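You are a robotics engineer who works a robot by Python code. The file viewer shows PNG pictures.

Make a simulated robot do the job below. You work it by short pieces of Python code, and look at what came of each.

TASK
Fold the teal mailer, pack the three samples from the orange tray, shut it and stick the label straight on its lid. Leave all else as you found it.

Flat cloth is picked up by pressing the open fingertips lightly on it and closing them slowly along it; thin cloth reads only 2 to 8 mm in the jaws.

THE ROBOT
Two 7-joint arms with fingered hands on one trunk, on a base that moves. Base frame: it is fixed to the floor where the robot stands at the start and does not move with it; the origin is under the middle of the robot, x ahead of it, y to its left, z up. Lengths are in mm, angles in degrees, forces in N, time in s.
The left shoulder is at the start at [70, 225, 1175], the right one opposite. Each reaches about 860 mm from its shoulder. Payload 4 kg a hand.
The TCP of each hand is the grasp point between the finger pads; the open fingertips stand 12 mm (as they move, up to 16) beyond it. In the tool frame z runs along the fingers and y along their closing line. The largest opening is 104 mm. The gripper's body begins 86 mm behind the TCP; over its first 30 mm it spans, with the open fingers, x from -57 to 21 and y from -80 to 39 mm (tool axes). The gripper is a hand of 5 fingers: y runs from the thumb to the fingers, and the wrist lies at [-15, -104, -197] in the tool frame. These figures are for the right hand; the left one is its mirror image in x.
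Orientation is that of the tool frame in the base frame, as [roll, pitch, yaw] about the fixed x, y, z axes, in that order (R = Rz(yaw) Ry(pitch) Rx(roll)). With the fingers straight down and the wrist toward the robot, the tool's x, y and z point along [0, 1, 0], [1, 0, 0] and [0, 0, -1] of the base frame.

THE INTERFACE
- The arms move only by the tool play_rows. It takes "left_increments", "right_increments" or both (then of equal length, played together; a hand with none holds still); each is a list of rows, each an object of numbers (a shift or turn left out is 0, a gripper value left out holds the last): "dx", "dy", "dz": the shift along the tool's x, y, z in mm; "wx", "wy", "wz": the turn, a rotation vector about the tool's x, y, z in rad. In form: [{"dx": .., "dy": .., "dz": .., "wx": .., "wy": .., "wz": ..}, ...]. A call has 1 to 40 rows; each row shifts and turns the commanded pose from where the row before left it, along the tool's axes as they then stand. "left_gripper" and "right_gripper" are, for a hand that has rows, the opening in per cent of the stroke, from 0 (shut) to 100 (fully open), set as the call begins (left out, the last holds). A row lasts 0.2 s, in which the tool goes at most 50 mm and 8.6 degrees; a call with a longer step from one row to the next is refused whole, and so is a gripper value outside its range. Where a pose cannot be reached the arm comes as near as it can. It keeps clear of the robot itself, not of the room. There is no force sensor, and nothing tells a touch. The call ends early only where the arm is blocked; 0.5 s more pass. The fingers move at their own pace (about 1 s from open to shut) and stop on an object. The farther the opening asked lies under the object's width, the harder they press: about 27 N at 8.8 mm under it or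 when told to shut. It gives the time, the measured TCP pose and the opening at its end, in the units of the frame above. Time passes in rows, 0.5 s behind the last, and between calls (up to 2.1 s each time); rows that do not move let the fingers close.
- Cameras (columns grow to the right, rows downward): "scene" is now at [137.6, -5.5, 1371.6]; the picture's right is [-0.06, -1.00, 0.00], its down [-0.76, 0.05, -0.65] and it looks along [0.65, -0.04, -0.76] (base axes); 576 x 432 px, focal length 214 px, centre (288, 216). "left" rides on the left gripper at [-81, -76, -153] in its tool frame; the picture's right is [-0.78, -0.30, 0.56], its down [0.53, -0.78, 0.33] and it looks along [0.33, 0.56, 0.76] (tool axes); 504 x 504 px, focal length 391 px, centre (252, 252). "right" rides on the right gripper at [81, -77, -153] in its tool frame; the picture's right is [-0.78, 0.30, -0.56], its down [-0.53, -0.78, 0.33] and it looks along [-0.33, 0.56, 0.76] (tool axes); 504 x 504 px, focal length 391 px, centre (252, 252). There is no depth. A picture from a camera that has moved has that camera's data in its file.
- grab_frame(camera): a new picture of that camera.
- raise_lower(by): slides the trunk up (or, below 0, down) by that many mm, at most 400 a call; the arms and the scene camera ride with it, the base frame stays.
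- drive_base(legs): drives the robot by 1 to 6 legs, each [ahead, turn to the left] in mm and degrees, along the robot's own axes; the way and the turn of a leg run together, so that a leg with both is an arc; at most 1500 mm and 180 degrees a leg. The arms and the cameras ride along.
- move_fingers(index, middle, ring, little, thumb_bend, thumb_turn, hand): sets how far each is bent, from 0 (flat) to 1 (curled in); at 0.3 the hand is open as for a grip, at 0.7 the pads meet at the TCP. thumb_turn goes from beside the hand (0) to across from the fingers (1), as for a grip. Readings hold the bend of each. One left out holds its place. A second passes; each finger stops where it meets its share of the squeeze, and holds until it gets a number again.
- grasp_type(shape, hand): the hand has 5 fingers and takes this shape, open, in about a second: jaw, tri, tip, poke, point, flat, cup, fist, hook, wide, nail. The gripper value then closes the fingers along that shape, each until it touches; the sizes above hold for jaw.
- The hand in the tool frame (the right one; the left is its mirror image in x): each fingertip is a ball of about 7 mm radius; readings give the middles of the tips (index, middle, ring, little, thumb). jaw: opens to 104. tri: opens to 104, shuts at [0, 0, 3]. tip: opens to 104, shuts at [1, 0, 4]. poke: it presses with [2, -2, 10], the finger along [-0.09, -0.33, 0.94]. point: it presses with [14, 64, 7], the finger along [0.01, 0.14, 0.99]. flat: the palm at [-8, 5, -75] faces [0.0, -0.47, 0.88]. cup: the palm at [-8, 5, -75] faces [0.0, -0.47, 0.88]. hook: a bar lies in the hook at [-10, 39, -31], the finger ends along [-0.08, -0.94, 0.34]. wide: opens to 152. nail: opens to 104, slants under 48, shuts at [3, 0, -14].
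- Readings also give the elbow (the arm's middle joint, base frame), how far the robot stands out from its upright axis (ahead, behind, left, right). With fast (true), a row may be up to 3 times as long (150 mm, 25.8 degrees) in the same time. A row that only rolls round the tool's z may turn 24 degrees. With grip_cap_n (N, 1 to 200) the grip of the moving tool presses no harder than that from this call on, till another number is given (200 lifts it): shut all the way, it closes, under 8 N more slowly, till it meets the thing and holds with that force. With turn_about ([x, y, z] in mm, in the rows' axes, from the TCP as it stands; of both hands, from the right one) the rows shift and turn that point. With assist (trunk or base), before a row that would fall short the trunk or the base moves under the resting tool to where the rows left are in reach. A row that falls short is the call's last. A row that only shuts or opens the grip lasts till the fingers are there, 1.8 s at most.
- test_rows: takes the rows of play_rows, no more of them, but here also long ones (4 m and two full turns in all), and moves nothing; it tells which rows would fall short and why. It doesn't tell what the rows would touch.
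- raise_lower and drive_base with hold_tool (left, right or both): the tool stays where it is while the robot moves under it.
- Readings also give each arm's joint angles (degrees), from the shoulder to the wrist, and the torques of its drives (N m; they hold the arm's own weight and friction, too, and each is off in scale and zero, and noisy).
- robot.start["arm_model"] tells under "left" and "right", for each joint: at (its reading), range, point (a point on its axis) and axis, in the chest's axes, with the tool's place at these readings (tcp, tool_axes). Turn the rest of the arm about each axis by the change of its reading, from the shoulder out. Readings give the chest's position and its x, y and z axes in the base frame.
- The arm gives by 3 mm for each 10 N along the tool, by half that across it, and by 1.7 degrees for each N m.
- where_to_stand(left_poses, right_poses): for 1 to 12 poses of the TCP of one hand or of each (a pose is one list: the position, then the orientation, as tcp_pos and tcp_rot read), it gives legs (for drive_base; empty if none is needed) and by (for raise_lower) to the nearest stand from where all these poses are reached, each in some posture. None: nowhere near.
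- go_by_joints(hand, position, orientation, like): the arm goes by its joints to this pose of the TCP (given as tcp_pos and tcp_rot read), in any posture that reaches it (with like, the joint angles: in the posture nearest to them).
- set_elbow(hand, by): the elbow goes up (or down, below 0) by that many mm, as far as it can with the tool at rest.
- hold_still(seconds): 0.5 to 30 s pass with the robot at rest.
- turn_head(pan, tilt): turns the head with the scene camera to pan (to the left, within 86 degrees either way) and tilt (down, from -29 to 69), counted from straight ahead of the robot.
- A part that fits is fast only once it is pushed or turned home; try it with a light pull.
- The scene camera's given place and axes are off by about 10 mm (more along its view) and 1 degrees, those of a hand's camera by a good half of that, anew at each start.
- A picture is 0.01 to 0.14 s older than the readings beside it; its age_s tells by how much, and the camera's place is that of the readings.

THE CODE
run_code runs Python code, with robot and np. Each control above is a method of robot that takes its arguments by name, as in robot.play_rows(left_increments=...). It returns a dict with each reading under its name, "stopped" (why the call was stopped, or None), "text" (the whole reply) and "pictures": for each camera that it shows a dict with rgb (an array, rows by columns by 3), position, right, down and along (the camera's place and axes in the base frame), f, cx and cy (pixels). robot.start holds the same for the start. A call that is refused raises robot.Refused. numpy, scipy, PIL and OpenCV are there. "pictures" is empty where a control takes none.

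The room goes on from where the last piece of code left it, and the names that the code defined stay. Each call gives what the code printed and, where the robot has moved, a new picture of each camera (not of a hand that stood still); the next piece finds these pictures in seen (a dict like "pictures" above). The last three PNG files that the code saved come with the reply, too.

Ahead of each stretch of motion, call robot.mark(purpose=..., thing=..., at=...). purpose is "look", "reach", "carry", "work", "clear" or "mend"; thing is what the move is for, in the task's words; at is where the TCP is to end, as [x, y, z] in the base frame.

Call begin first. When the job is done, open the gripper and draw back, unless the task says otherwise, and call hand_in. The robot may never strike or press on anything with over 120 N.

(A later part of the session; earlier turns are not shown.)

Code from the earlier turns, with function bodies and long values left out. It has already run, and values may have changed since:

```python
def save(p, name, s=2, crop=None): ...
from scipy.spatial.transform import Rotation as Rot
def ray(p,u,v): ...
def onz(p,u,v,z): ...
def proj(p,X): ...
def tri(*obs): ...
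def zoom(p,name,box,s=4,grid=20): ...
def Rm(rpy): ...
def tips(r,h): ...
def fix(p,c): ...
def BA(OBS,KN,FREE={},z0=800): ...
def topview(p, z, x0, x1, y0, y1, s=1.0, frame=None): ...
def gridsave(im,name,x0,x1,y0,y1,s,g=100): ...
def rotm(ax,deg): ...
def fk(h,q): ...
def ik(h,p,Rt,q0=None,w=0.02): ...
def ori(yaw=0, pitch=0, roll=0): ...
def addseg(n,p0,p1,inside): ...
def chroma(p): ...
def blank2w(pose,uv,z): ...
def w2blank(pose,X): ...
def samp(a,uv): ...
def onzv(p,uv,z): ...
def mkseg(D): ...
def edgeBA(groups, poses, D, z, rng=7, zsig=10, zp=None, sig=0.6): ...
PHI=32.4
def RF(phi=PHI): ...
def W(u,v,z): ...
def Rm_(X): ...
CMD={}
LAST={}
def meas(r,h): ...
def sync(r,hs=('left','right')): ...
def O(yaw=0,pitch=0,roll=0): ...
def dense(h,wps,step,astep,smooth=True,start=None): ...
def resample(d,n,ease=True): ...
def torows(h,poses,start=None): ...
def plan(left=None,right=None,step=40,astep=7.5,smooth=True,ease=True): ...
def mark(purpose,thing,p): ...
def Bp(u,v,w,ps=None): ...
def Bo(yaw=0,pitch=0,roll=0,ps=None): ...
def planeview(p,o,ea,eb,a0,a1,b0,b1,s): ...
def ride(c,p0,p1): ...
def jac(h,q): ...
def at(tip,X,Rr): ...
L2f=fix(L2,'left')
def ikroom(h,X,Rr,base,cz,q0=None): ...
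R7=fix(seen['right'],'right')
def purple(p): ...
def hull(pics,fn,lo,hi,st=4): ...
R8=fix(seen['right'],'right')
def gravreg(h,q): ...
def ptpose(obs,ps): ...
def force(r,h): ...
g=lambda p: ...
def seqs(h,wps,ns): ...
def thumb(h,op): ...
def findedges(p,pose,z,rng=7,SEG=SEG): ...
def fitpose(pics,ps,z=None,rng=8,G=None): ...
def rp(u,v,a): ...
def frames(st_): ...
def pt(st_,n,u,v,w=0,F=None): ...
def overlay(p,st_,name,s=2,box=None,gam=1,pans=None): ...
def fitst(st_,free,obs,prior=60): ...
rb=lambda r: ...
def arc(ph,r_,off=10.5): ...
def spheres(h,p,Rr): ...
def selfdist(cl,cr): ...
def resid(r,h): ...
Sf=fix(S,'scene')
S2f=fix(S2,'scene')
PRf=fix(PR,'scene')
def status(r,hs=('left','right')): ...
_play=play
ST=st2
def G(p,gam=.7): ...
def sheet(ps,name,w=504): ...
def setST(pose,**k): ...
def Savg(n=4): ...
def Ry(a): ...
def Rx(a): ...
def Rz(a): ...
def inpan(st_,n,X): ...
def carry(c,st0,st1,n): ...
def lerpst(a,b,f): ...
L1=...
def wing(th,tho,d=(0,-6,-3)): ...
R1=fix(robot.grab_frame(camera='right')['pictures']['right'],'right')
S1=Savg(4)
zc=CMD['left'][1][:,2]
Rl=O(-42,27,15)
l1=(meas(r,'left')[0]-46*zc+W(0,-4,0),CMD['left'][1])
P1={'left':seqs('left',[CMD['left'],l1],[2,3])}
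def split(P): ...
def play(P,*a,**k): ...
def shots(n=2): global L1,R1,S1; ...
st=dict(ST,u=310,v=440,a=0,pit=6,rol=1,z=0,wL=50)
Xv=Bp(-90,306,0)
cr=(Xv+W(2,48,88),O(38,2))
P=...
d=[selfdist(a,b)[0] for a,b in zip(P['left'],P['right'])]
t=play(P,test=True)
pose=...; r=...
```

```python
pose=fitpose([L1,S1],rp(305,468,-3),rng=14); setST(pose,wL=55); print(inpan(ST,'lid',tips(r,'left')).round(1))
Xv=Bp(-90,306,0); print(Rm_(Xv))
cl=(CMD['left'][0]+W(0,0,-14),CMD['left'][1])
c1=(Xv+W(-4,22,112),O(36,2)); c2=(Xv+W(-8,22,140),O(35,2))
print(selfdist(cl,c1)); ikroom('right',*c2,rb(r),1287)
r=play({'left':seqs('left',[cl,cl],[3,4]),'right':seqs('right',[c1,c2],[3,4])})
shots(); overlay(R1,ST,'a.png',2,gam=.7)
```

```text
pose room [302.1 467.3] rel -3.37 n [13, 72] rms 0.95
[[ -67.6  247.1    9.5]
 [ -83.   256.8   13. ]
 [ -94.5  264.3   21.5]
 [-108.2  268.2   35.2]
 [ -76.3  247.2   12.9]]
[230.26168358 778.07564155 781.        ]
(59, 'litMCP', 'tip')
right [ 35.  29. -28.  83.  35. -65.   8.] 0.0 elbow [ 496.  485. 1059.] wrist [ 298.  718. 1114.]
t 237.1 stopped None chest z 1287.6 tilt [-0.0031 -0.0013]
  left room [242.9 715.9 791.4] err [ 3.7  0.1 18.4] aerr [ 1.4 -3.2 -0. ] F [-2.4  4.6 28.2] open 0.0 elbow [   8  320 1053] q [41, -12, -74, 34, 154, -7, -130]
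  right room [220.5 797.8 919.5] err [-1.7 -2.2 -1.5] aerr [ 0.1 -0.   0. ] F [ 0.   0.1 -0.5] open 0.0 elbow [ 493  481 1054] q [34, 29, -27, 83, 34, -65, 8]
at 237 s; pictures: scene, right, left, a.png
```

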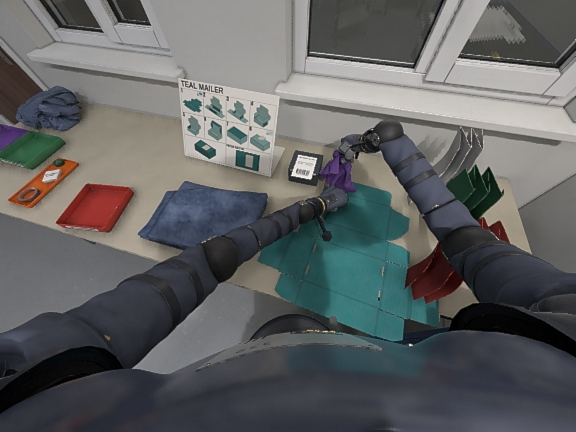

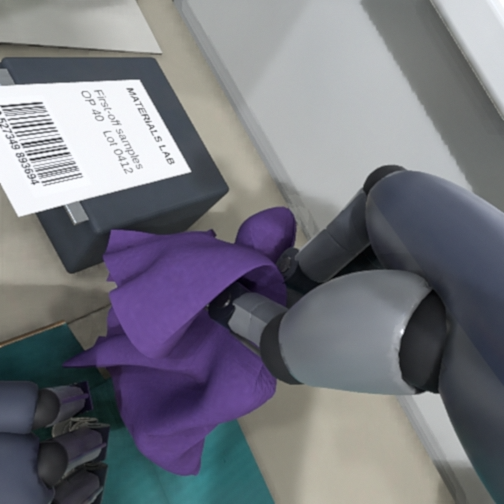

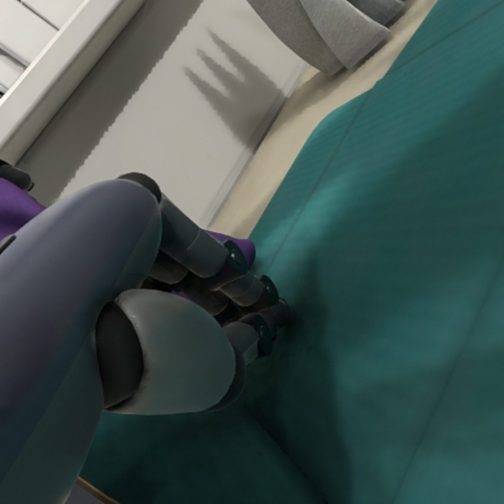

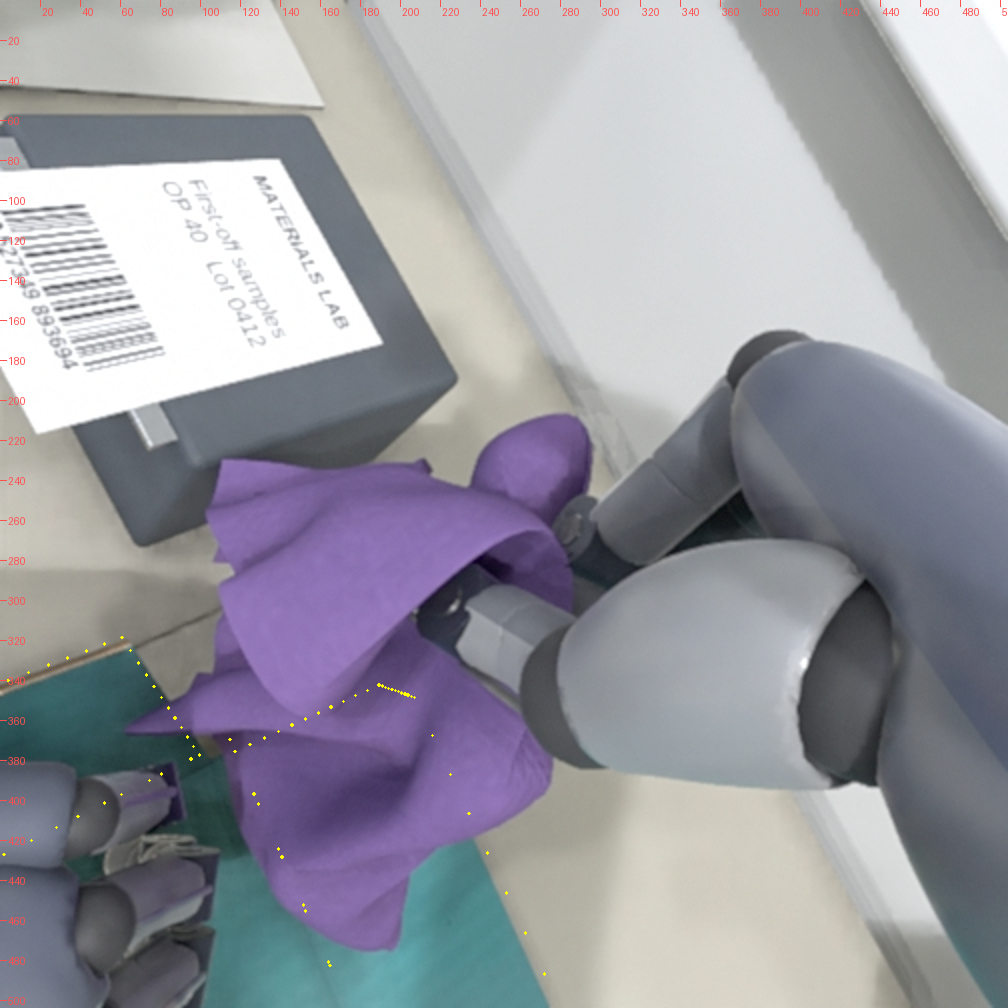

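```python
a=topview(G(L2f),795,220,470,770,1020,2,RF()); b=topview(G(S2f),795,220,470,770,1020,2,RF())
R8f=fix(R8,'right') if True else R8
R7f=fix(R7,'right')
c=topview(G(R7f),795,170,420,740,990,2,RF())
gridsave(a,'a.png',220,470,770,1020,2,50); gridsave(c,'b.png',170,420,740,990,2,50); gridsave(b,'c.png',220,470,770,1020,2,50)
```

```text
at 237 s; pictures: a.png, b.png, c.png
```

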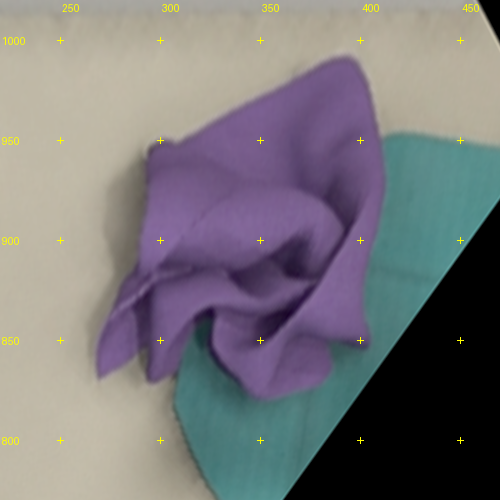

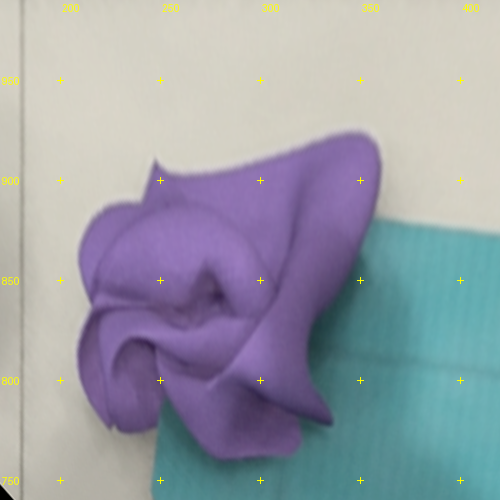

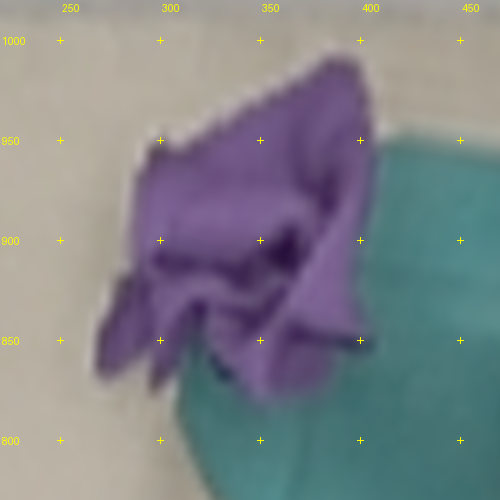

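```python
Rr=O(13,18)
wp=[[(W(250,840,965),O(28,8)),(W(335,915,955),O(15,16))],(W(347,922,822),Rr)]
cl=(W(215,640,880),O(-36,22,10))
P={'right':seqs('right',wp,[6,6]),'left':seqs('left',[(W(238,712,815),CMD['left'][1]),cl,cl],[2,4,6])}
print([selfdist(a,b)[0] for a,b in zip(P['left'],P['right'])])
t=play(P,test=True)
if 'short' not in t['text']:
    mark('mend','purple cloth, back to its place',wp[-1][0])
    r=play(P); shots()
    gridsave(topview(G(S1),795,220,470,770,1020,3,RF()),'a.png',220,470,770,1020,3,50)
    gridsave(topview(G(R1),795,220,470,770,1020,3,RF()),'b.png',220,470,770,1020,3,50)
```

```text
[78, 104, 130, 138, 145, 155, 149, 131, 116, 106, 100, 99]
12 rows: every row is in reach
left fingertips at the last pose, as now bent (base frame): [[659.0, 157.0, 876.0], [656.0, 175.0, 878.0], [656.0, 191.0, 885.0], [653.0, 204.0, 898.0], [654.0, 165.0, 881.0]]
right fingertips at the last pose, as now bent (base frame): [[953.0, 199.0, 821.0], [960.0, 185.0, 823.0], [980.0, 181.0, 824.0], [990.0, 168.0, 836.0], [945.0, 220.0, 827.0]]
t 240.9 stopped None chest z 1286.9 tilt [0.0002 0.    ]
  right room [347.8 918.7 822.6] err [ 0.8 -3.3  0.6] aerr [ 0.1 -0.2  0.2] F [ 0.2 -0.7  0.7] open 0.0 elbow [ 485  475 1048] q [33, 27, -19, 51, 21, -26, 13]
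  left room [210.3 637.2 878.5] err [-4.7 -2.8 -1.5] aerr [ 0.2 -1.4  0.1] F [ 2.1  3.5 -2.5] open 0.0 elbow [ -79  408 1245] q [85, -5, -137, 86, 164, 36, -61]
at 241 s; pictures: scene, right, left, a.png, b.png
```

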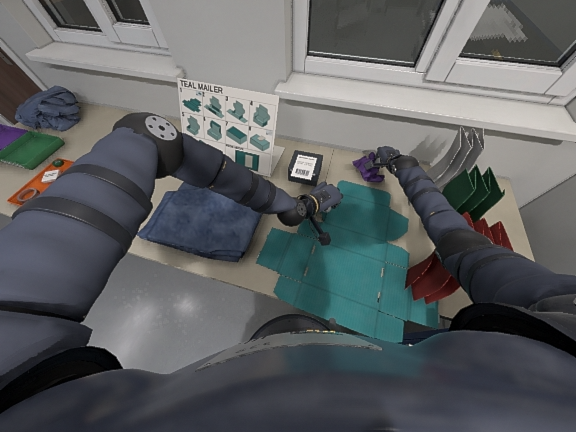

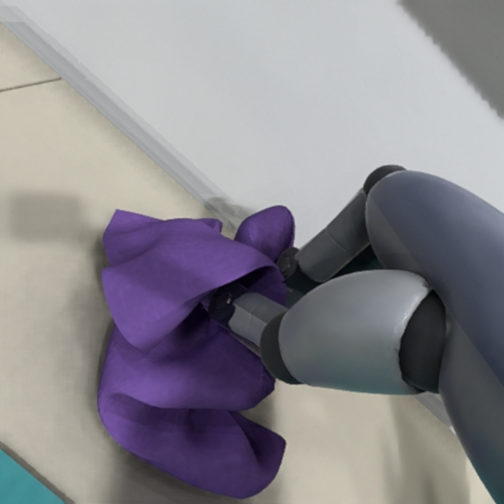

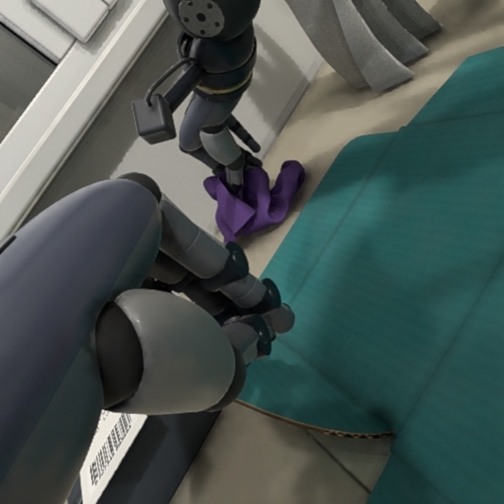

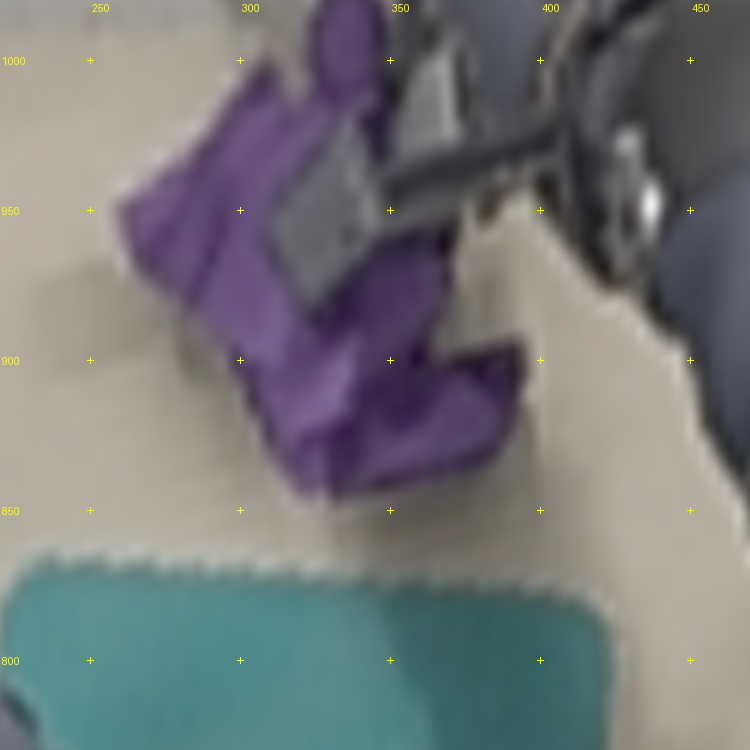

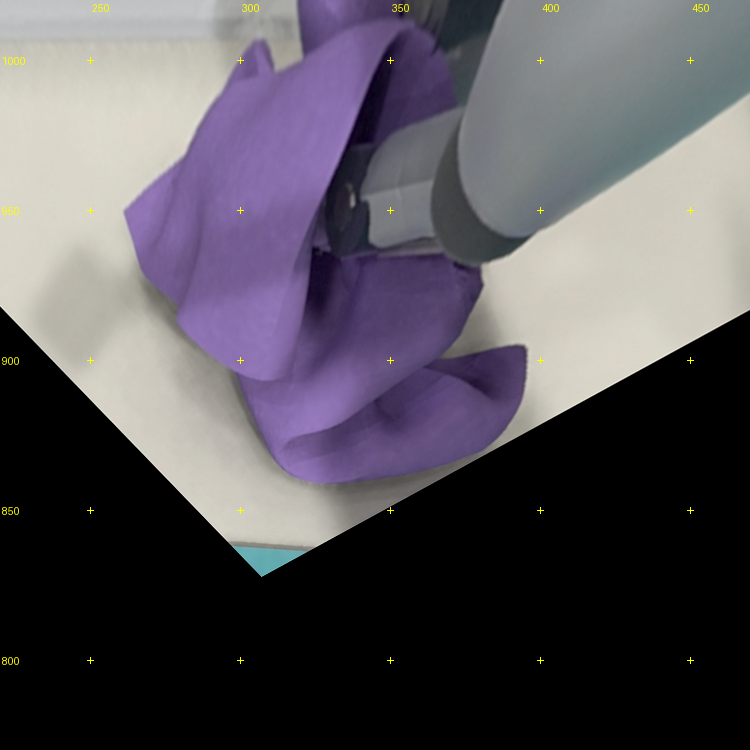

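```python
status(LAST['r'])
Rr=O(13,18)
mark('mend','purple cloth, back to its place',W(360,908,812))
r=play({'right':seqs('right',[(W(360,908,812),Rr)],[2])},quiet=True)
mark('clear','purple cloth',W(372,850,935))
P={'right':seqs('right',[CMD['right'],[(W(364,902,870),Rr),(W(372,850,935),O(10,16))]],[2,5])}
r=play(P,rg=55); shots()
gridsave(topview(G(S1),795,220,470,770,1020,3,RF()),'a.png',220,470,770,1020,3,50)
gridsave(topview(G(R1),795,220,470,770,1020,3,RF()),'b.png',220,470,770,1020,3,50)
```

```text
t 240.9 stopped None chest z 1286.9 tilt [0.0002 0.    ]
  left room [210.3 637.2 878.5] err [-4.7 -2.8 -1.5] aerr [ 0.2 -1.4  0.1] F [ 2.1  3.5 -2.5] open 0.0 elbow [ -79  408 1245] q [85, -5, -137, 86, 164, 36, -61]
  right room [347.8 918.7 822.6] err [ 0.8 -3.3  0.6] aerr [ 0.1 -0.2  0.2] F [ 0.2 -0.7  0.7] open 0.0 elbow [ 485  475 1048] q [33, 27, -19, 51, 21, -26, 13]
t 244.4 stopped None chest z 1286.9 tilt [0.0003 0.    ]
  right room [370.6 847.5 936.3] err [-1.4 -2.5  1.3] aerr [ 0.1 -0.2 -0.1] F [0.3 0.1 0.4] open 55.0 elbow [ 558  428 1041] q [19, 36, -10, 91, 18, -54, 26]
at 244 s; pictures: scene, right, a.png, b.png
```

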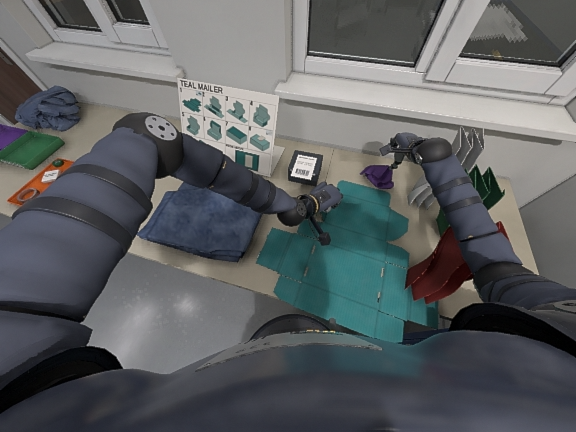

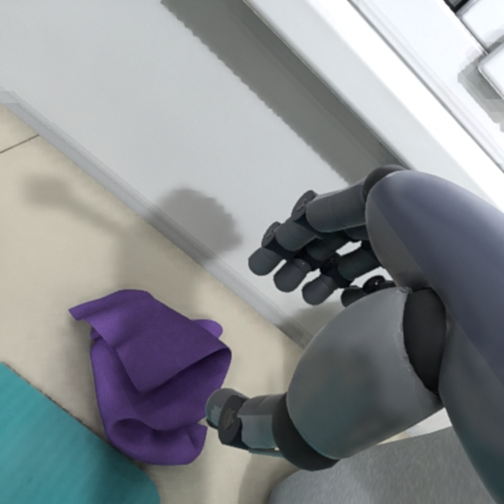

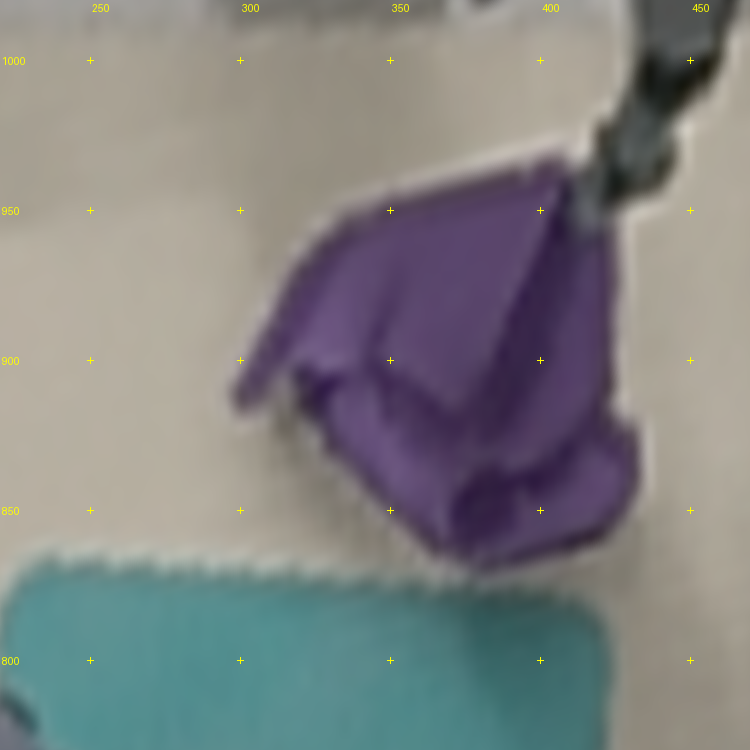

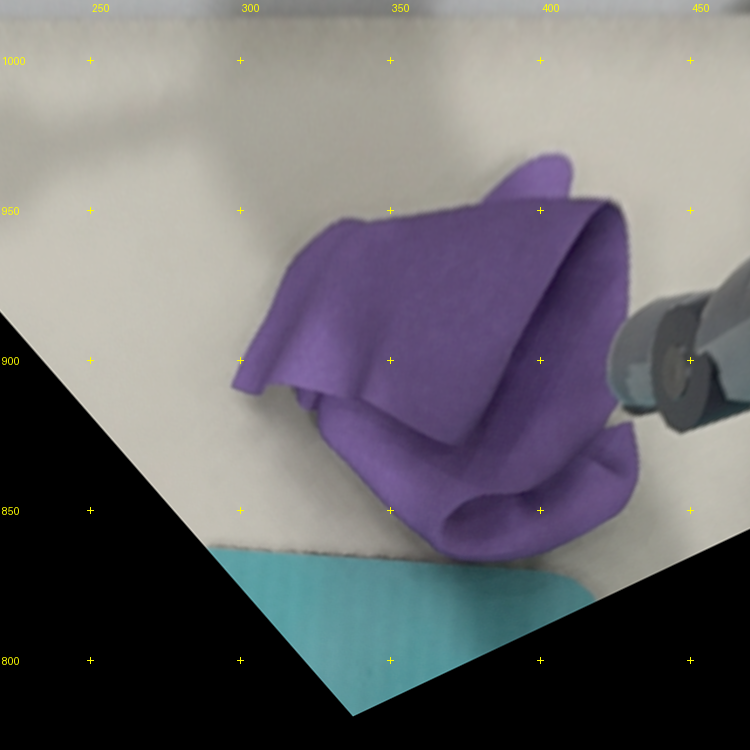

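```python
lo,hi=(230,790,780),(470,1010,850)
for nm,ps in (('then',[L2f,S2f,Sf,PRf]),('then2',[L2f,S2f]),('now',[S1,R1,L1]),('now2',[S1,R1])):
    try:
        H=hull(ps,purple,lo,hi); xy=np.unique(H[:,:2],axis=0)
        print(nm,len(H),H.mean(0).round(1),'foot',xy.mean(0).round(1),'box',((xy.min(0)+xy.max(0))/2).round(1),H[:,2].max())
    except Exception as e: print(nm,e)
```

```text
then 13196 [342.9 885.9 810.7] foot [343.2 892. ] box [342. 898.] 848.0
then2 14489 [344.2 887.7 812.1] foot [343.4 891.2] box [342. 898.] 848.0
now 7752 [370.7 887.3 810.4] foot [371.3 893.1] box [370. 896.] 848.0
now2 9710 [370.4 886.1 810.4] foot [370.9 891.1] box [368. 884.] 848.0
at 244 s; pictures: none, as the robot has not moved
```

```python
print(r['stands out'], r['trunk travel left (down, up)'], r['robot x, y, heading'], rb(r), r['chest position'])
pose=fitpose([S1,L1],pose,rng=10); setST(pose,wL=55)
base=(140,10,PHI-8)
def IK(h,c,cz,b=None,q0=None,pr=True):
    b=b or base; Rz_=rotm([0,0,1],b[2]); cc=W(b[0],b[1],cz)
    q0=q0 if q0 is not None else ([25,20,-25,90,20,-50,0])
    q,e=ik(h,Rz_.T@(c[0]-cc),Rz_.T@c[1],q0); Pp=fk(h,q)[2]
    if pr: print(h,q.round().astype(int).tolist(),'e',round(e,1),'elbow',Rm_(Rz_@Pp[3]+cc).round().astype(int),'wrist',Rm_(Rz_@Pp[5]+cc).round().astype(int))
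    return q
# wing pinch and the arc of the back wall
for cz in (1180,1260):
    print('chest',cz); q=None
    st0=dict(ST); Rw=frames(st0)['wL'][0]
    c0=(pt(st0,'wL',-150,225,-1.5),Bo(-90,35)@Ry(0))
    for b in (0,30,60,90,110,130):
        q=IK('left',carry(c0,st0,dict(st0,back=b),'wL'),cz,q0=q)
```

```text
[689.0, 270.0, 308.0, 487.0] [-782.0, 158.0] [219.8, -144.3, 54.4] (np.float64(239.61124918632427), np.float64(108.26347150987371), 54.4) [220.5, -142.3, 1286.9]
pose room [300.  464.6] rel -4.01 n [89, 17] rms 0.42
chest 1180
left [63, 2, 7, 7, 68, -78, -109] e 22.1 elbow [ -43  412 1048] wrist [-16 696 926]
left [39, 6, -6, 62, 80, -78, -106] e 0.0 elbow [-76 336 938] wrist [-22 639 978]
left [21, 12, -9, 94, 84, -66, -121] e 0.0 elbow [-120  252  885] wrist [-29 531 989]
left [2, 12, -8, 110, 90, -58, -157] e 0.0 elbow [-137  151  858] wrist [-36 432 944]
left [-7, 16, -12, 117, 90, -51, -172] e 33.2 elbow [-165  104  862] wrist [-34 378 931]
left [25, 48, -77, 101, 20, 39, -111] e 0.0 elbow [-289  245  969] wrist [-41 358 820]
chest 1260
left [57, 1, 4, 7, 72, -71, -116] e 46.5 elbow [ -42  396 1097] wrist [-13 665 944]
left [39, 5, -6, 48, 83, -75, -121] e 0.0 elbow [ -68  335 1017] wrist [-22 639 978]
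left [17, 10, -9, 84, 88, -65, -136] e 0.0 elbow [-110  233  955] wrist [-29 531 989]
left [-1, 4, -2, 98, 90, -66, -172] e 2.3 elbow [-92 127 930] wrist [-36 432 947]
left [-5, 26, -25, 112, 90, -35, -172] e 61.5 elbow [-212  123  960] wrist [-20 367 967]
left [25, 40, -82, 83, 20, 50, -114] e 0.0 elbow [-253  250 1020] wrist [-41 358 820]
at 244 s; pictures: none, as the robot has not moved
```

```python
cr=(W(400,500,975),O(20,20)); cl=(W(225,560,965),O(-45,12))
mark('clear','purple cloth',cr[0])
r=robot.raise_lower(by=90); sync(r)
P=plan(right=[cr]); t=play(P,test=True)
if 'short' not in t['text']:
    r=play(P,rg=70)
    qn=IK('left',cl,r['chest position'][2],b=rb(r),q0=[25,20,-25,90,20,-50,0])
    q0=np.array(r['left_joint angles']); b=rb(r); Rz_=rotm([0,0,1],b[2]); cc=W(b[0],b[1],r['chest position'][2])
    for f in np.linspace(0,1,7):
        a,Rr_,Pp=fk('left',q0+(qn-q0)*f); print(Rm_(Rz_@a+cc).round(),'elbow',Rm_(Rz_@Pp[3]+cc).round(),selfdist((Rz_@a+cc,Rz_@Rr_),cr))
```

```text
10 rows: every row is in reach
right fingertips at the last pose, as now bent (base frame): [[652.0, -40.0, 985.0], [666.0, -49.0, 985.0], [679.0, -61.0, 989.0], [689.0, -72.0, 1001.0], [615.0, -97.0, 961.0]]
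t 248.5 stopped None chest z 1377.1 tilt [0.0002 0.0001]
  right room [399.1 497.1 974.7] err [-0.9 -2.9 -0.3] aerr [ 0.2 -0.2  0.1] F [0.  0.2 0.6] open 72.5 elbow [ 639   99 1188] q [-55, 25, 8, 137, -8, -28, 34]
left [25, 6, -57, 95, 31, -55, -9] e 0.0 elbow [ -65  221 1082] wrist [ 113  469 1136]
[213. 636. 969.] elbow [ -78.  406. 1336.] (137, 'cam', 'cam')
[338. 558. 998.] elbow [ -80.  394. 1283.] (39, 'tip', 'idxPIP')
[ 401.  500. 1041.] elbow [ -81.  373. 1232.] (-8, 'tip', 'idxMCP')
[ 416.  479. 1067.] elbow [ -79.  345. 1186.] (-24, 'tip', 'palm')
[ 395.  494. 1061.] elbow [ -76.  310. 1145.] (-14, 'tip', 'idxMCP')
[ 333.  533. 1024.] elbow [ -71.  268. 1110.] (31, 'idxPIP', 'idxMCP')
[225. 560. 965.] elbow [ -65.  221. 1082.] (120, 'cam', 'cam')
at 248 s; pictures: scene, right, left
```

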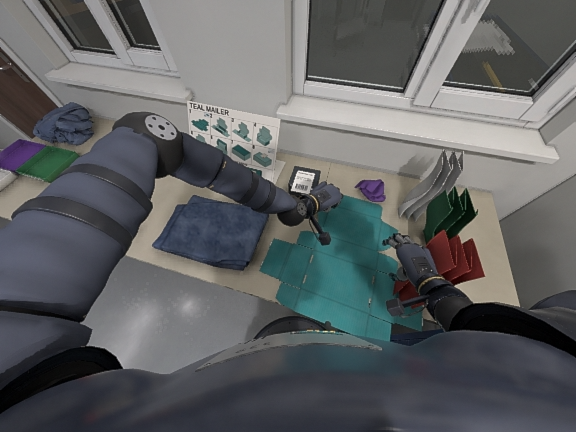

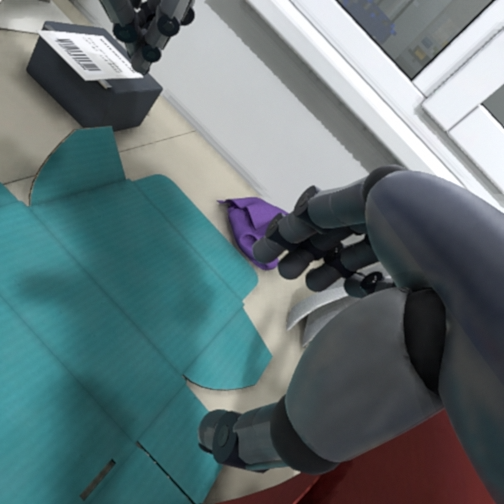

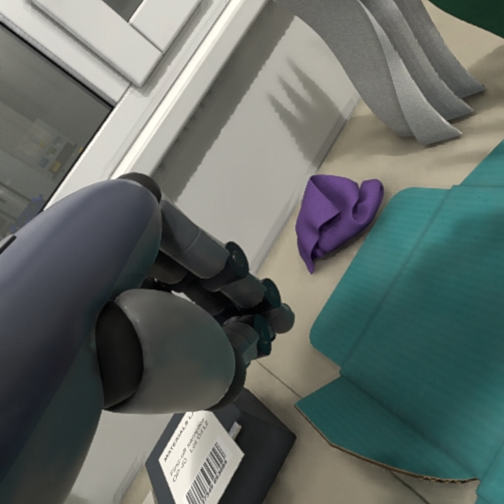

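```python
def jpath(h,q1,other,n=7,pr=True):
    r=LAST['r']; q0=np.array(r[h+'_joint angles']); b=rb(r); Rz_=rotm([0,0,1],b[2]); cc=W(b[0],b[1],r['chest position'][2]); o=[]
    for f in np.linspace(0,1,n):
        a,Rr_,Pp=fk(h,q0+(np.array(q1)-q0)*f); c=(Rz_@a+cc,Rz_@Rr_); d=selfdist(c,other) if h=='left' else selfdist(other,c); o.append((Rm_(c[0]).round().astype(int).tolist(),d[0]))
    print(o); return c
for c in [(W(120,540,975),O(-45,12)),(W(60,520,975),O(-30,12)),(W(150,560,975),O(-60,10)),(W(180,560,975),O(-75,10))]:
    for q0 in ([25,20,-25,90,20,-50,0],[50,10,-80,90,70,-50,-40]):
        q=IK('left',c,1377,b=rb(r),q0=q0); jpath('left',q,cr)
```

```text
left [22, 18, -47, 103, 44, -57, -19] e 0.0 elbow [-129  177 1088] wrist [   8  449 1146]
[([213, 636, 969], 137), ([330, 559, 1002], 45), ([381, 508, 1056], -13), ([378, 492, 1087], 12), ([335, 507, 1080], 37), ([251, 533, 1038], 108), ([120, 540, 975], 215)]
left [33, 26, -62, 103, 47, -47, -7] e 0.0 elbow [-180  203 1128] wrist [   8  449 1146]
[([213, 636, 969], 137), ([303, 571, 993], 72), ([342, 525, 1030], 23), ([339, 503, 1051], 29), ([301, 505, 1044], 63), ([230, 524, 1014], 121), ([120, 540, 975], 215)]
left [14, 24, -41, 112, 33, -56, -6] e 0.0 elbow [-144  124 1084] wrist [ -25  403 1146]
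[([213, 636, 969], 137), ([335, 548, 1006], 34), ([382, 494, 1067], -6), ([371, 480, 1101], 30), ([315, 498, 1088], 59), ([213, 524, 1038], 146), ([60, 520, 975], 236)]
left [20, 30, -50, 112, 33, -51, 3] e 0.0 elbow [-179  137 1107] wrist [ -25  403 1146]
[([213, 636, 969], 137), ([319, 555, 1000], 53), ([359, 502, 1049], 9), ([347, 483, 1075], 29), ([295, 493, 1063], 73), ([201, 515, 1021], 154), ([60, 520, 975], 236)]
left [29, 12, -48, 92, 56, -64, -36] e 0.0 elbow [-107  227 1099] wrist [  24  504 1151]
[([213, 636, 969], 137), ([328, 572, 1003], 54), ([381, 530, 1052], 4), ([383, 518, 1082], 7), ([344, 532, 1077], 35), ([266, 556, 1037], 96), ([150, 560, 975], 188)]
left [46, 21, -72, 92, 67, -46, -25] e 0.0 elbow [-174  265 1162] wrist [  24  504 1151]
[([213, 636, 969], 137), ([287, 591, 990], 94), ([321, 557, 1017], 50), ([322, 539, 1033], 45), ([293, 537, 1029], 69), ([236, 548, 1007], 112), ([150, 560, 975], 188)]
left [33, 6, -49, 83, 64, -70, -52] e 0.0 elbow [ -85  259 1108] wrist [  44  539 1151]
[([213, 636, 969], 137), ([328, 580, 1003], 60), ([382, 542, 1049], 15), ([388, 531, 1076], 10), ([353, 543, 1072], 33), ([283, 561, 1035], 79), ([180, 560, 975], 155)]
left [49, 15, -73, 83, 82, -52, -45] e 0.0 elbow [-148  295 1168] wrist [  44  539 1151]
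[([213, 636, 969], 137), ([286, 599, 988], 97), ([323, 570, 1013], 56), ([327, 554, 1028], 44), ([303, 550, 1026], 61), ([254, 555, 1006], 93), ([180, 560, 975], 155)]
at 248 s; pictures: none, as the robot has not moved
```

```python
def rpy(Rr): return Rot.from_matrix(Rr).as_euler('xyz',degrees=True).round(2).tolist()
cl=(W(150,560,975),O(-60,10))
mark('reach','teal mailer',cl[0])
r=robot.go_by_joints(hand='left',position=cl[0].round(1).tolist(),orientation=rpy(cl[1]),like=[46,21,-72,92,67,-46,-25]); sync(r); status(r)
if not r['stopped']:
    r=robot.drive_base(legs=[[0,-66],[-175,0],[80,36]],hold_tool='both'); print(r['stopped']); sync(r); status(r); print(rb(r),rb(r)[2]-PHI)
```

```text
t 251.2 stopped None chest z 1377.5 tilt [ 0.0001 -0.0001]
  left room [148.3 560.3 975.1] err [0. 0. 0.] aerr [0. 0. 0.] F [ 0.   0.7 -0.9] open 0.0 elbow [-174  266 1160] q [45, 21, -71, 92, 67, -47, -25]
  right room [399.1 497.4 974.2] err [0. 0. 0.] aerr [0. 0. 0.] F [-0.7  1.4 -1.1] open 72.5 elbow [ 642   96 1192] q [-55, 26, 8, 137, -8, -28, 34]
None
t 257.5 stopped None chest z 1377.6 tilt [0.     0.0001]
  left room [148.7 559.2 975. ] err [0. 0. 0.] aerr [0. 0. 0.] F [-3.6 -1.1  4.5] open 0.0 elbow [-236  369 1254] q [13, 70, -50, 122, 43, -26, 12]
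  right room [395.3 500.4 975.7] err [0. 0. 0.] aerr [0. 0. 0.] F [ 0.4 -1.   0.8] open 72.5 elbow [ 618   80 1081] q [-1, 28, -38, 122, 10, -46, 14]
(np.float64(239.91325284361508), np.float64(105.93994105150156), 15.8) -16.599999999999998
at 257 s; pictures: scene, left
```

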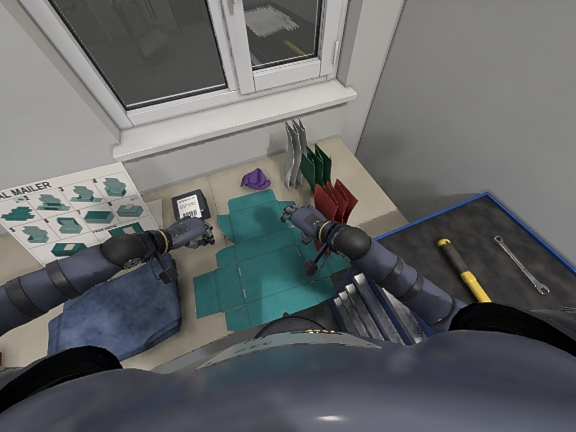

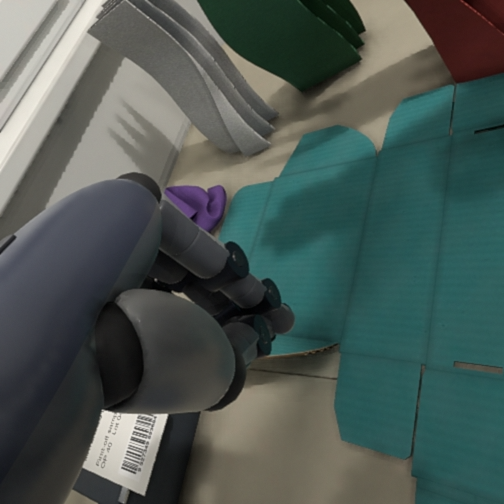

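```python
print(r['text'])
```

```text
time_s: 257.5
left_tcp_pos: [551.8, 174.1, 975.0]
left_tcp_rot: [169.9, 0.1, 62.7]
left_opening: 0.0
left_shape: jaw
left_bend: [0.7, 0.71, 0.71, 0.71, 0.77, 1.0]
left_fingertips: [[-7.3, 3.9, 3.8], [12.4, 2.8, 3.9], [27.1, 4.9, -0.4], [43.2, 5.2, -11.8], [0.8, 3.0, -0.8]]
left_joint angles: [13.2, 69.8, -50.3, 121.5, 43.2, -25.9, 12.4]
left_joint torques: [7.65, 8.59, 3.9, 1.96, 0.01, 0.75, -0.03]
left_elbow: [185.0, 396.8, 1254.2]
right_tcp_pos: [634.3, -65.7, 975.7]
right_tcp_rot: [160.0, 0.1, 142.6]
right_opening: 72.5
right_shape: jaw
right_bend: [0.42, 0.42, 0.42, 0.43, 0.43, 0.99]
right_fingertips: [[6.0, 42.6, 3.7], [-11.8, 42.8, 3.2], [-27.6, 44.1, -0.1], [-41.9, 45.5, -13.0], [0.0, -44.7, 2.8]]
right_joint angles: [-1.1, 28.2, -38.3, 121.9, 9.7, -45.9, 13.6]
right_joint torques: [6.52, 0.69, 2.73, 5.06, -0.13, 1.11, 0.02]
right_elbow: [398.9, -479.2, 1081.0]
trunk travel left (down, up): [-873.0, 67.0]
robot x, y, heading: [218.0, -145.8, 15.8]
stands out: [485.0, 270.0, 606.0, 446.0]
chest position: [220.2, -142.3, 1377.6]
chest axes: [[0.9622, 0.2723, -0.0001], [-0.2723, 0.9622, -0.0001], [0.0, 0.0001, 1.0]]
head pan, tilt: [-5.0, 58.1]
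cut short: leg 1
at 257 s; pictures: none, as the robot has not moved
```

```python
r=robot.drive_base(legs=[[-120,-34],[-70,0],[85,42]],hold_tool='both'); print(r['stopped'],r['text'].split('\n')[-1]); sync(r); status(r); print(rb(r),rb(r)[2]-PHI)
```

```text
None cut short: leg 1
t 260.3 stopped None chest z 1377.2 tilt [0.0001 0.0002]
  left room [148.4 559.6 974.7] err [0. 0. 0.] aerr [0. 0. 0.] F [-7.3 -3.6  8.8] open 0.0 elbow [-219  407 1322] q [-12, 83, -31, 121, 20, -15, 44]
  right room [395.3 500.3 975.5] err [0. 0. 0.] aerr [0. 0. 0.] F [-0.6  0.7 -0.1] open 72.5 elbow [ 575   62 1079] q [18, 18, -50, 105, 22, -46, 4]
(np.float64(218.73995971560387), np.float64(66.7907180947772), 2.2) -30.2
at 260 s; pictures: scene
```

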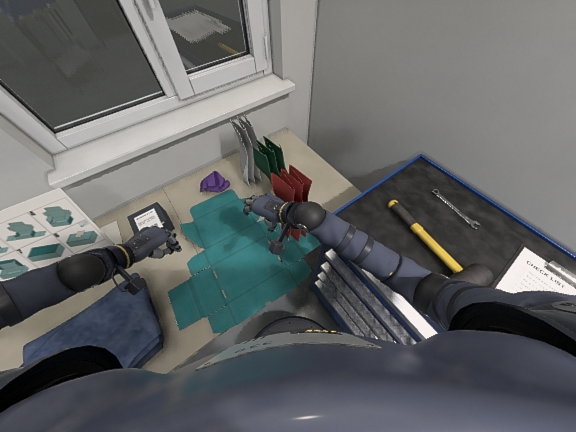

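```python
r=robot.drive_base(legs=[[-145,-17],[0,41],[98,0]]); print(r['stopped'],r['text'].split('\n')[-1]); sync(r); status(r); print(rb(r),rb(r)[2]-PHI)
r=robot.turn_head(pan=-12,tilt=58); sync(r)
shots(); pose=fitpose([S1],pose,rng=12); setST(pose,wL=55)
overlay(S1,ST,'a.png',4,(180,130,420,360))
```

```text
None head pan, tilt: [-5.0, 58.1]
t 264.9 stopped None chest z 1377.7 tilt [-0.0009 -0.0004]
  left room [-136.2  466.8  974.1] err [0. 0. 0.] aerr [0. 0. 0.] F [-4.2 -4.1  6.9] open 0.0 elbow [-403  174 1323] q [-12, 83, -31, 121, 20, -15, 44]
  right room [115.6 517.4 976.4] err [0. 0. 0.] aerr [0. 0. 0.] F [-1.   0.4 -0.3] open 72.5 elbow [ 466  198 1078] q [18, 18, -50, 105, 22, -46, 4]
(np.float64(139.26902052909222), np.float64(46.63582229217462), 26.9) -5.5
pose room [300.2 464.1] rel -4.0 n [97] rms 0.38
at 266 s; pictures: scene, right, left, a.png
```

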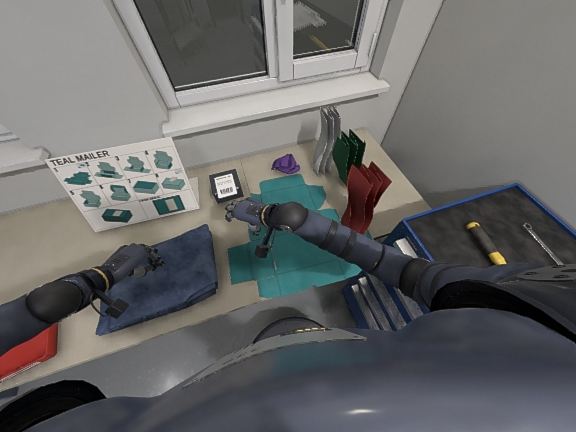

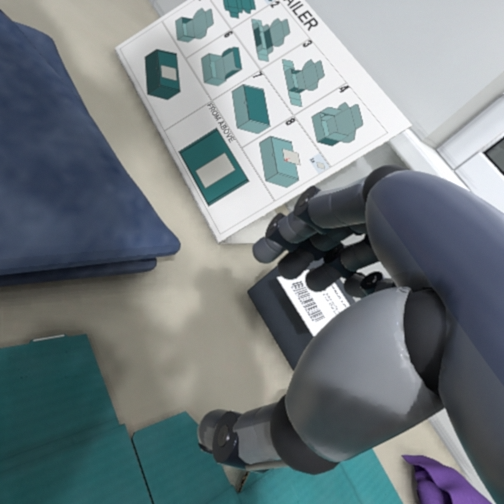

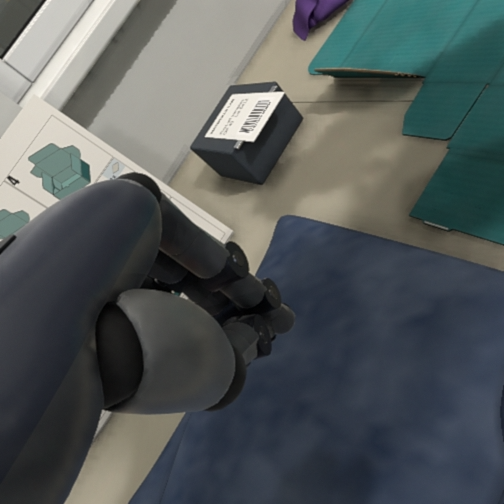

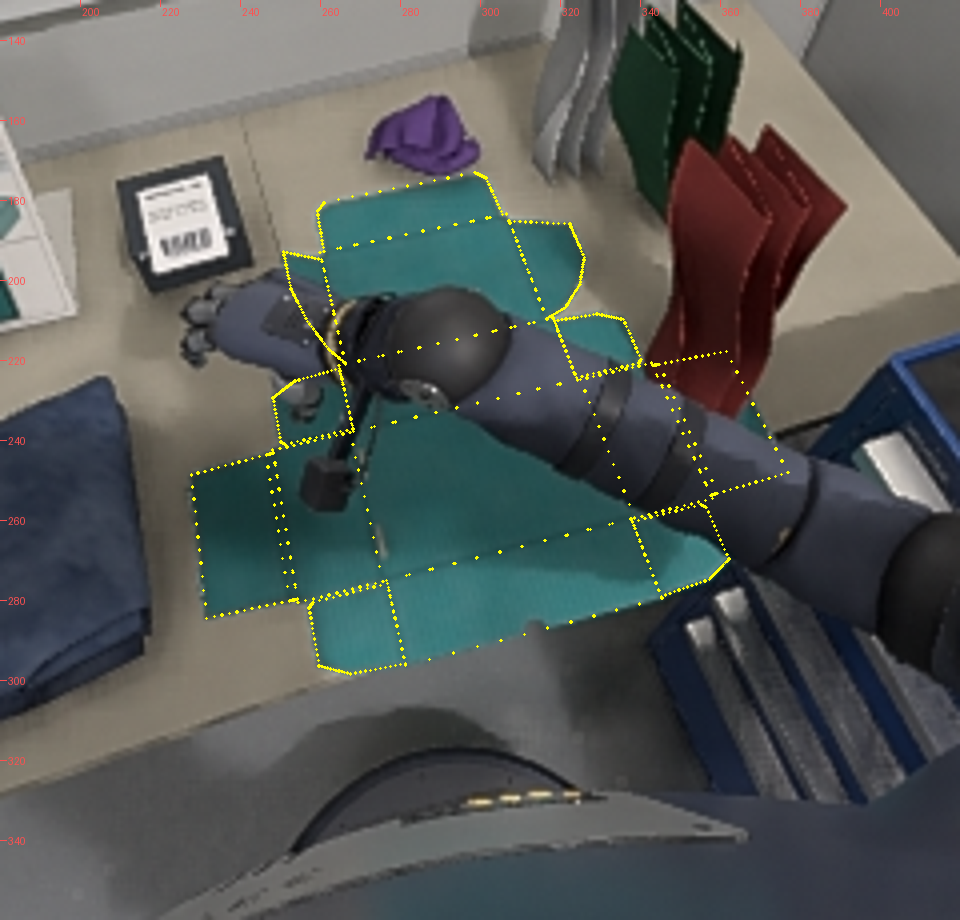

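```python
mark('reach','front wall of the mailer',Bp(60,-150,20))
r=robot.set_elbow(hand='left',by=-200); sync(r)
r=robot.raise_lower(by=-100); sync(r); status(r); base=rb(r)
TH70=np.array([0,-44.7,2.8])
def arcpt(u,th,rad=62,off=8.5,cv=-77):
    t=np.radians(th); return Bp(u,cv-rad*np.cos(t)-off*np.sin(t),-1.5+rad*np.sin(t)-off*np.cos(t))
Rs=Bo(22,55)
pre=at(TH70,Bp(60,-185,-22),Rs); st_=at(TH70,Bp(60,-143,-22),Rs)
cl=(Bp(-88,25,6),Bo(-60,10,4))
P={'right':seqs('right',[[(W(270,400,900),O(22,30)),(W(345,300,860),Bo(22,48)),pre],st_],[11,2]),
   'left':seqs('left',[CMD['left'],[(W(120,480,880),O(-70,12,3)),(Bp(-88,25,30),cl[1])],cl],[2,9,2])}
print([selfdist(a,b)[0] for a,b in zip(P['left'],P['right'])])
t=play(P,test=True)
IK('right',pre,1277); IK('right',at(TH70,arcpt(60,120),Bo(22,28)),1277); IK('left',cl,1277)
print(selfdist(cl,at(TH70,arcpt(60,125),Bo(22,28))))
```

```text
t 269.9 stopped None chest z 1277.4 tilt [-0.0002  0.    ]
  left room [-134.5  468.   876.6] err [0. 0. 0.] aerr [0. 0. 0.] F [-0.8 -1.8  2.1] open 0.0 elbow [-279   60 1024] q [-26, 34, 14, 121, 58, -55, -28]
  right room [114.8 517.3 875.5] err [0. 0. 0.] aerr [0. 0. 0.] F [-0.2 -0.2  0.5] open 72.5 elbow [462 198 977] q [18, 18, -50, 105, 22, -46, 4]
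[198, 230, 241, 228, 218, 208, 201, 203, 219, 187, 173, 163, 155]
13 rows: every row is in reach
left fingertips at the last pose, as now bent (base frame): [[532.0, 78.0, 781.0], [541.0, 95.0, 783.0], [550.0, 108.0, 788.0], [556.0, 121.0, 801.0], [536.0, 85.0, 787.0]]
right fingertips at the last pose, as now bent (base frame): [[484.0, -82.0, 830.0], [497.0, -93.0, 830.0], [509.0, -106.0, 833.0], [513.0, -123.0, 841.0], [456.0, -126.0, 758.0]]
right [-42, 32, -24, 97, 22, 46, -10] e 0.0 elbow [ 520  -96 1052] wrist [423  92 825]
right [-25, 28, -13, 122, 17, -25, 2] e 0.0 elbow [ 511  -23 1002] wrist [416 272 986]
left [16, 18, -49, 94, 31, -45, -16] e 0.0 elbow [-154  245  974] wrist [ 90 438 964]
(84, 'idxMCP', 'idxPIP')
at 270 s; pictures: scene, right, left
```

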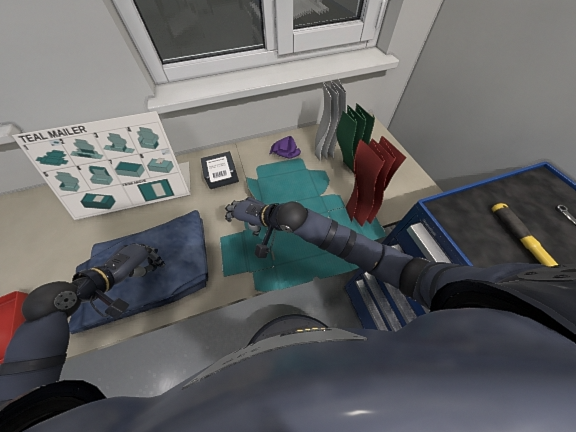

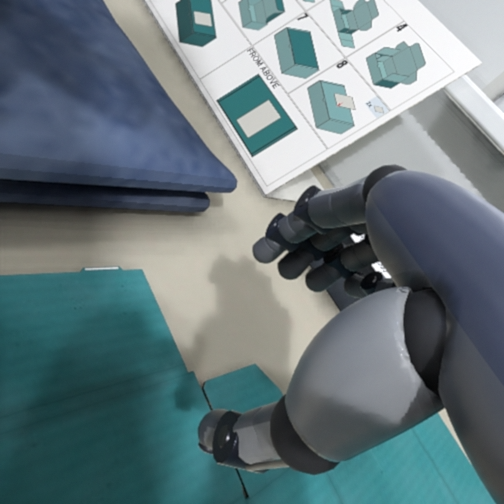

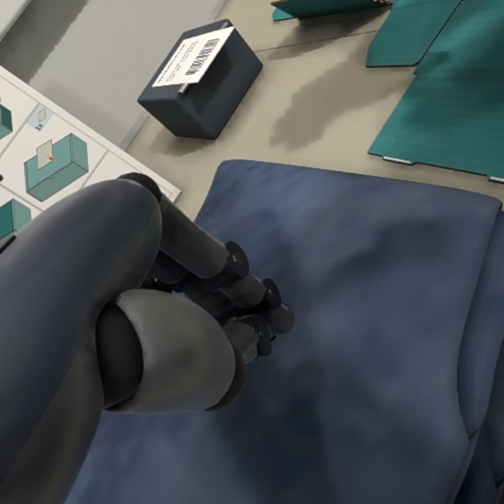

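```python
mark('reach','front wall of the mailer',st_[0])
r=play({h:P[h][:6] for h in P})
if Rm_(r['right_elbow'])[0]<540:
    r=play({h:P[h][6:] for h in P})
    shots(); overlay(R1,ST,'a.png',2,gam=.7); print(inpan(ST,'base',tips(r,'right')).round(1))
```

```text
t 271.6 stopped None chest z 1279.0 tilt [0.     0.0008]
  right room [280.2 386.2 895. ] err [-0.6  0.5  0.7] aerr [ 0.2 -0.1  0.1] F [-0.8  2.2 -0.7] open 72.5 elbow [ 514  -63 1027] q [-34, 30, -21, 132, -9, -21, 21]
  left room [ 27.3 477.4 877.3] err [-0.7  1.8 -1.5] aerr [-0.  -0.  -0.1] F [-1.2 -0.9  1.7] open 0.0 elbow [-236  140  987] q [-7, 29, -11, 120, 50, -62, -32]
t 274.1 stopped None chest z 1276.8 tilt [-0.0018 -0.0007]
  right room [342.9 338.2 798.1] err [ 0.1 -1.3  0.9] aerr [ 0.1 -0.1 -0.3] F [-0.5  1.7 -0.2] open 72.6 elbow [ 439 -107 1026] q [-41, 16, -6, 96, -12, 41, 18]
  left room [215.6 492.6 792.9] err [ 1.5 -2.6  5.9] aerr [ 0.2 -0.7 -0.2] F [ 1.  -3.1 11.6] open 0.0 elbow [-135  219  964] q [11, 13, -42, 96, 30, -48, -23]
[[  35.6  -99.4   49.9]
 [  51.4  -92.    50.4]
 [  67.7  -89.1   53.4]
 [  84.6  -92.9   61.9]
 [  60.1 -144.2  -21.2]]
at 274 s; pictures: scene, right, left, a.png
```

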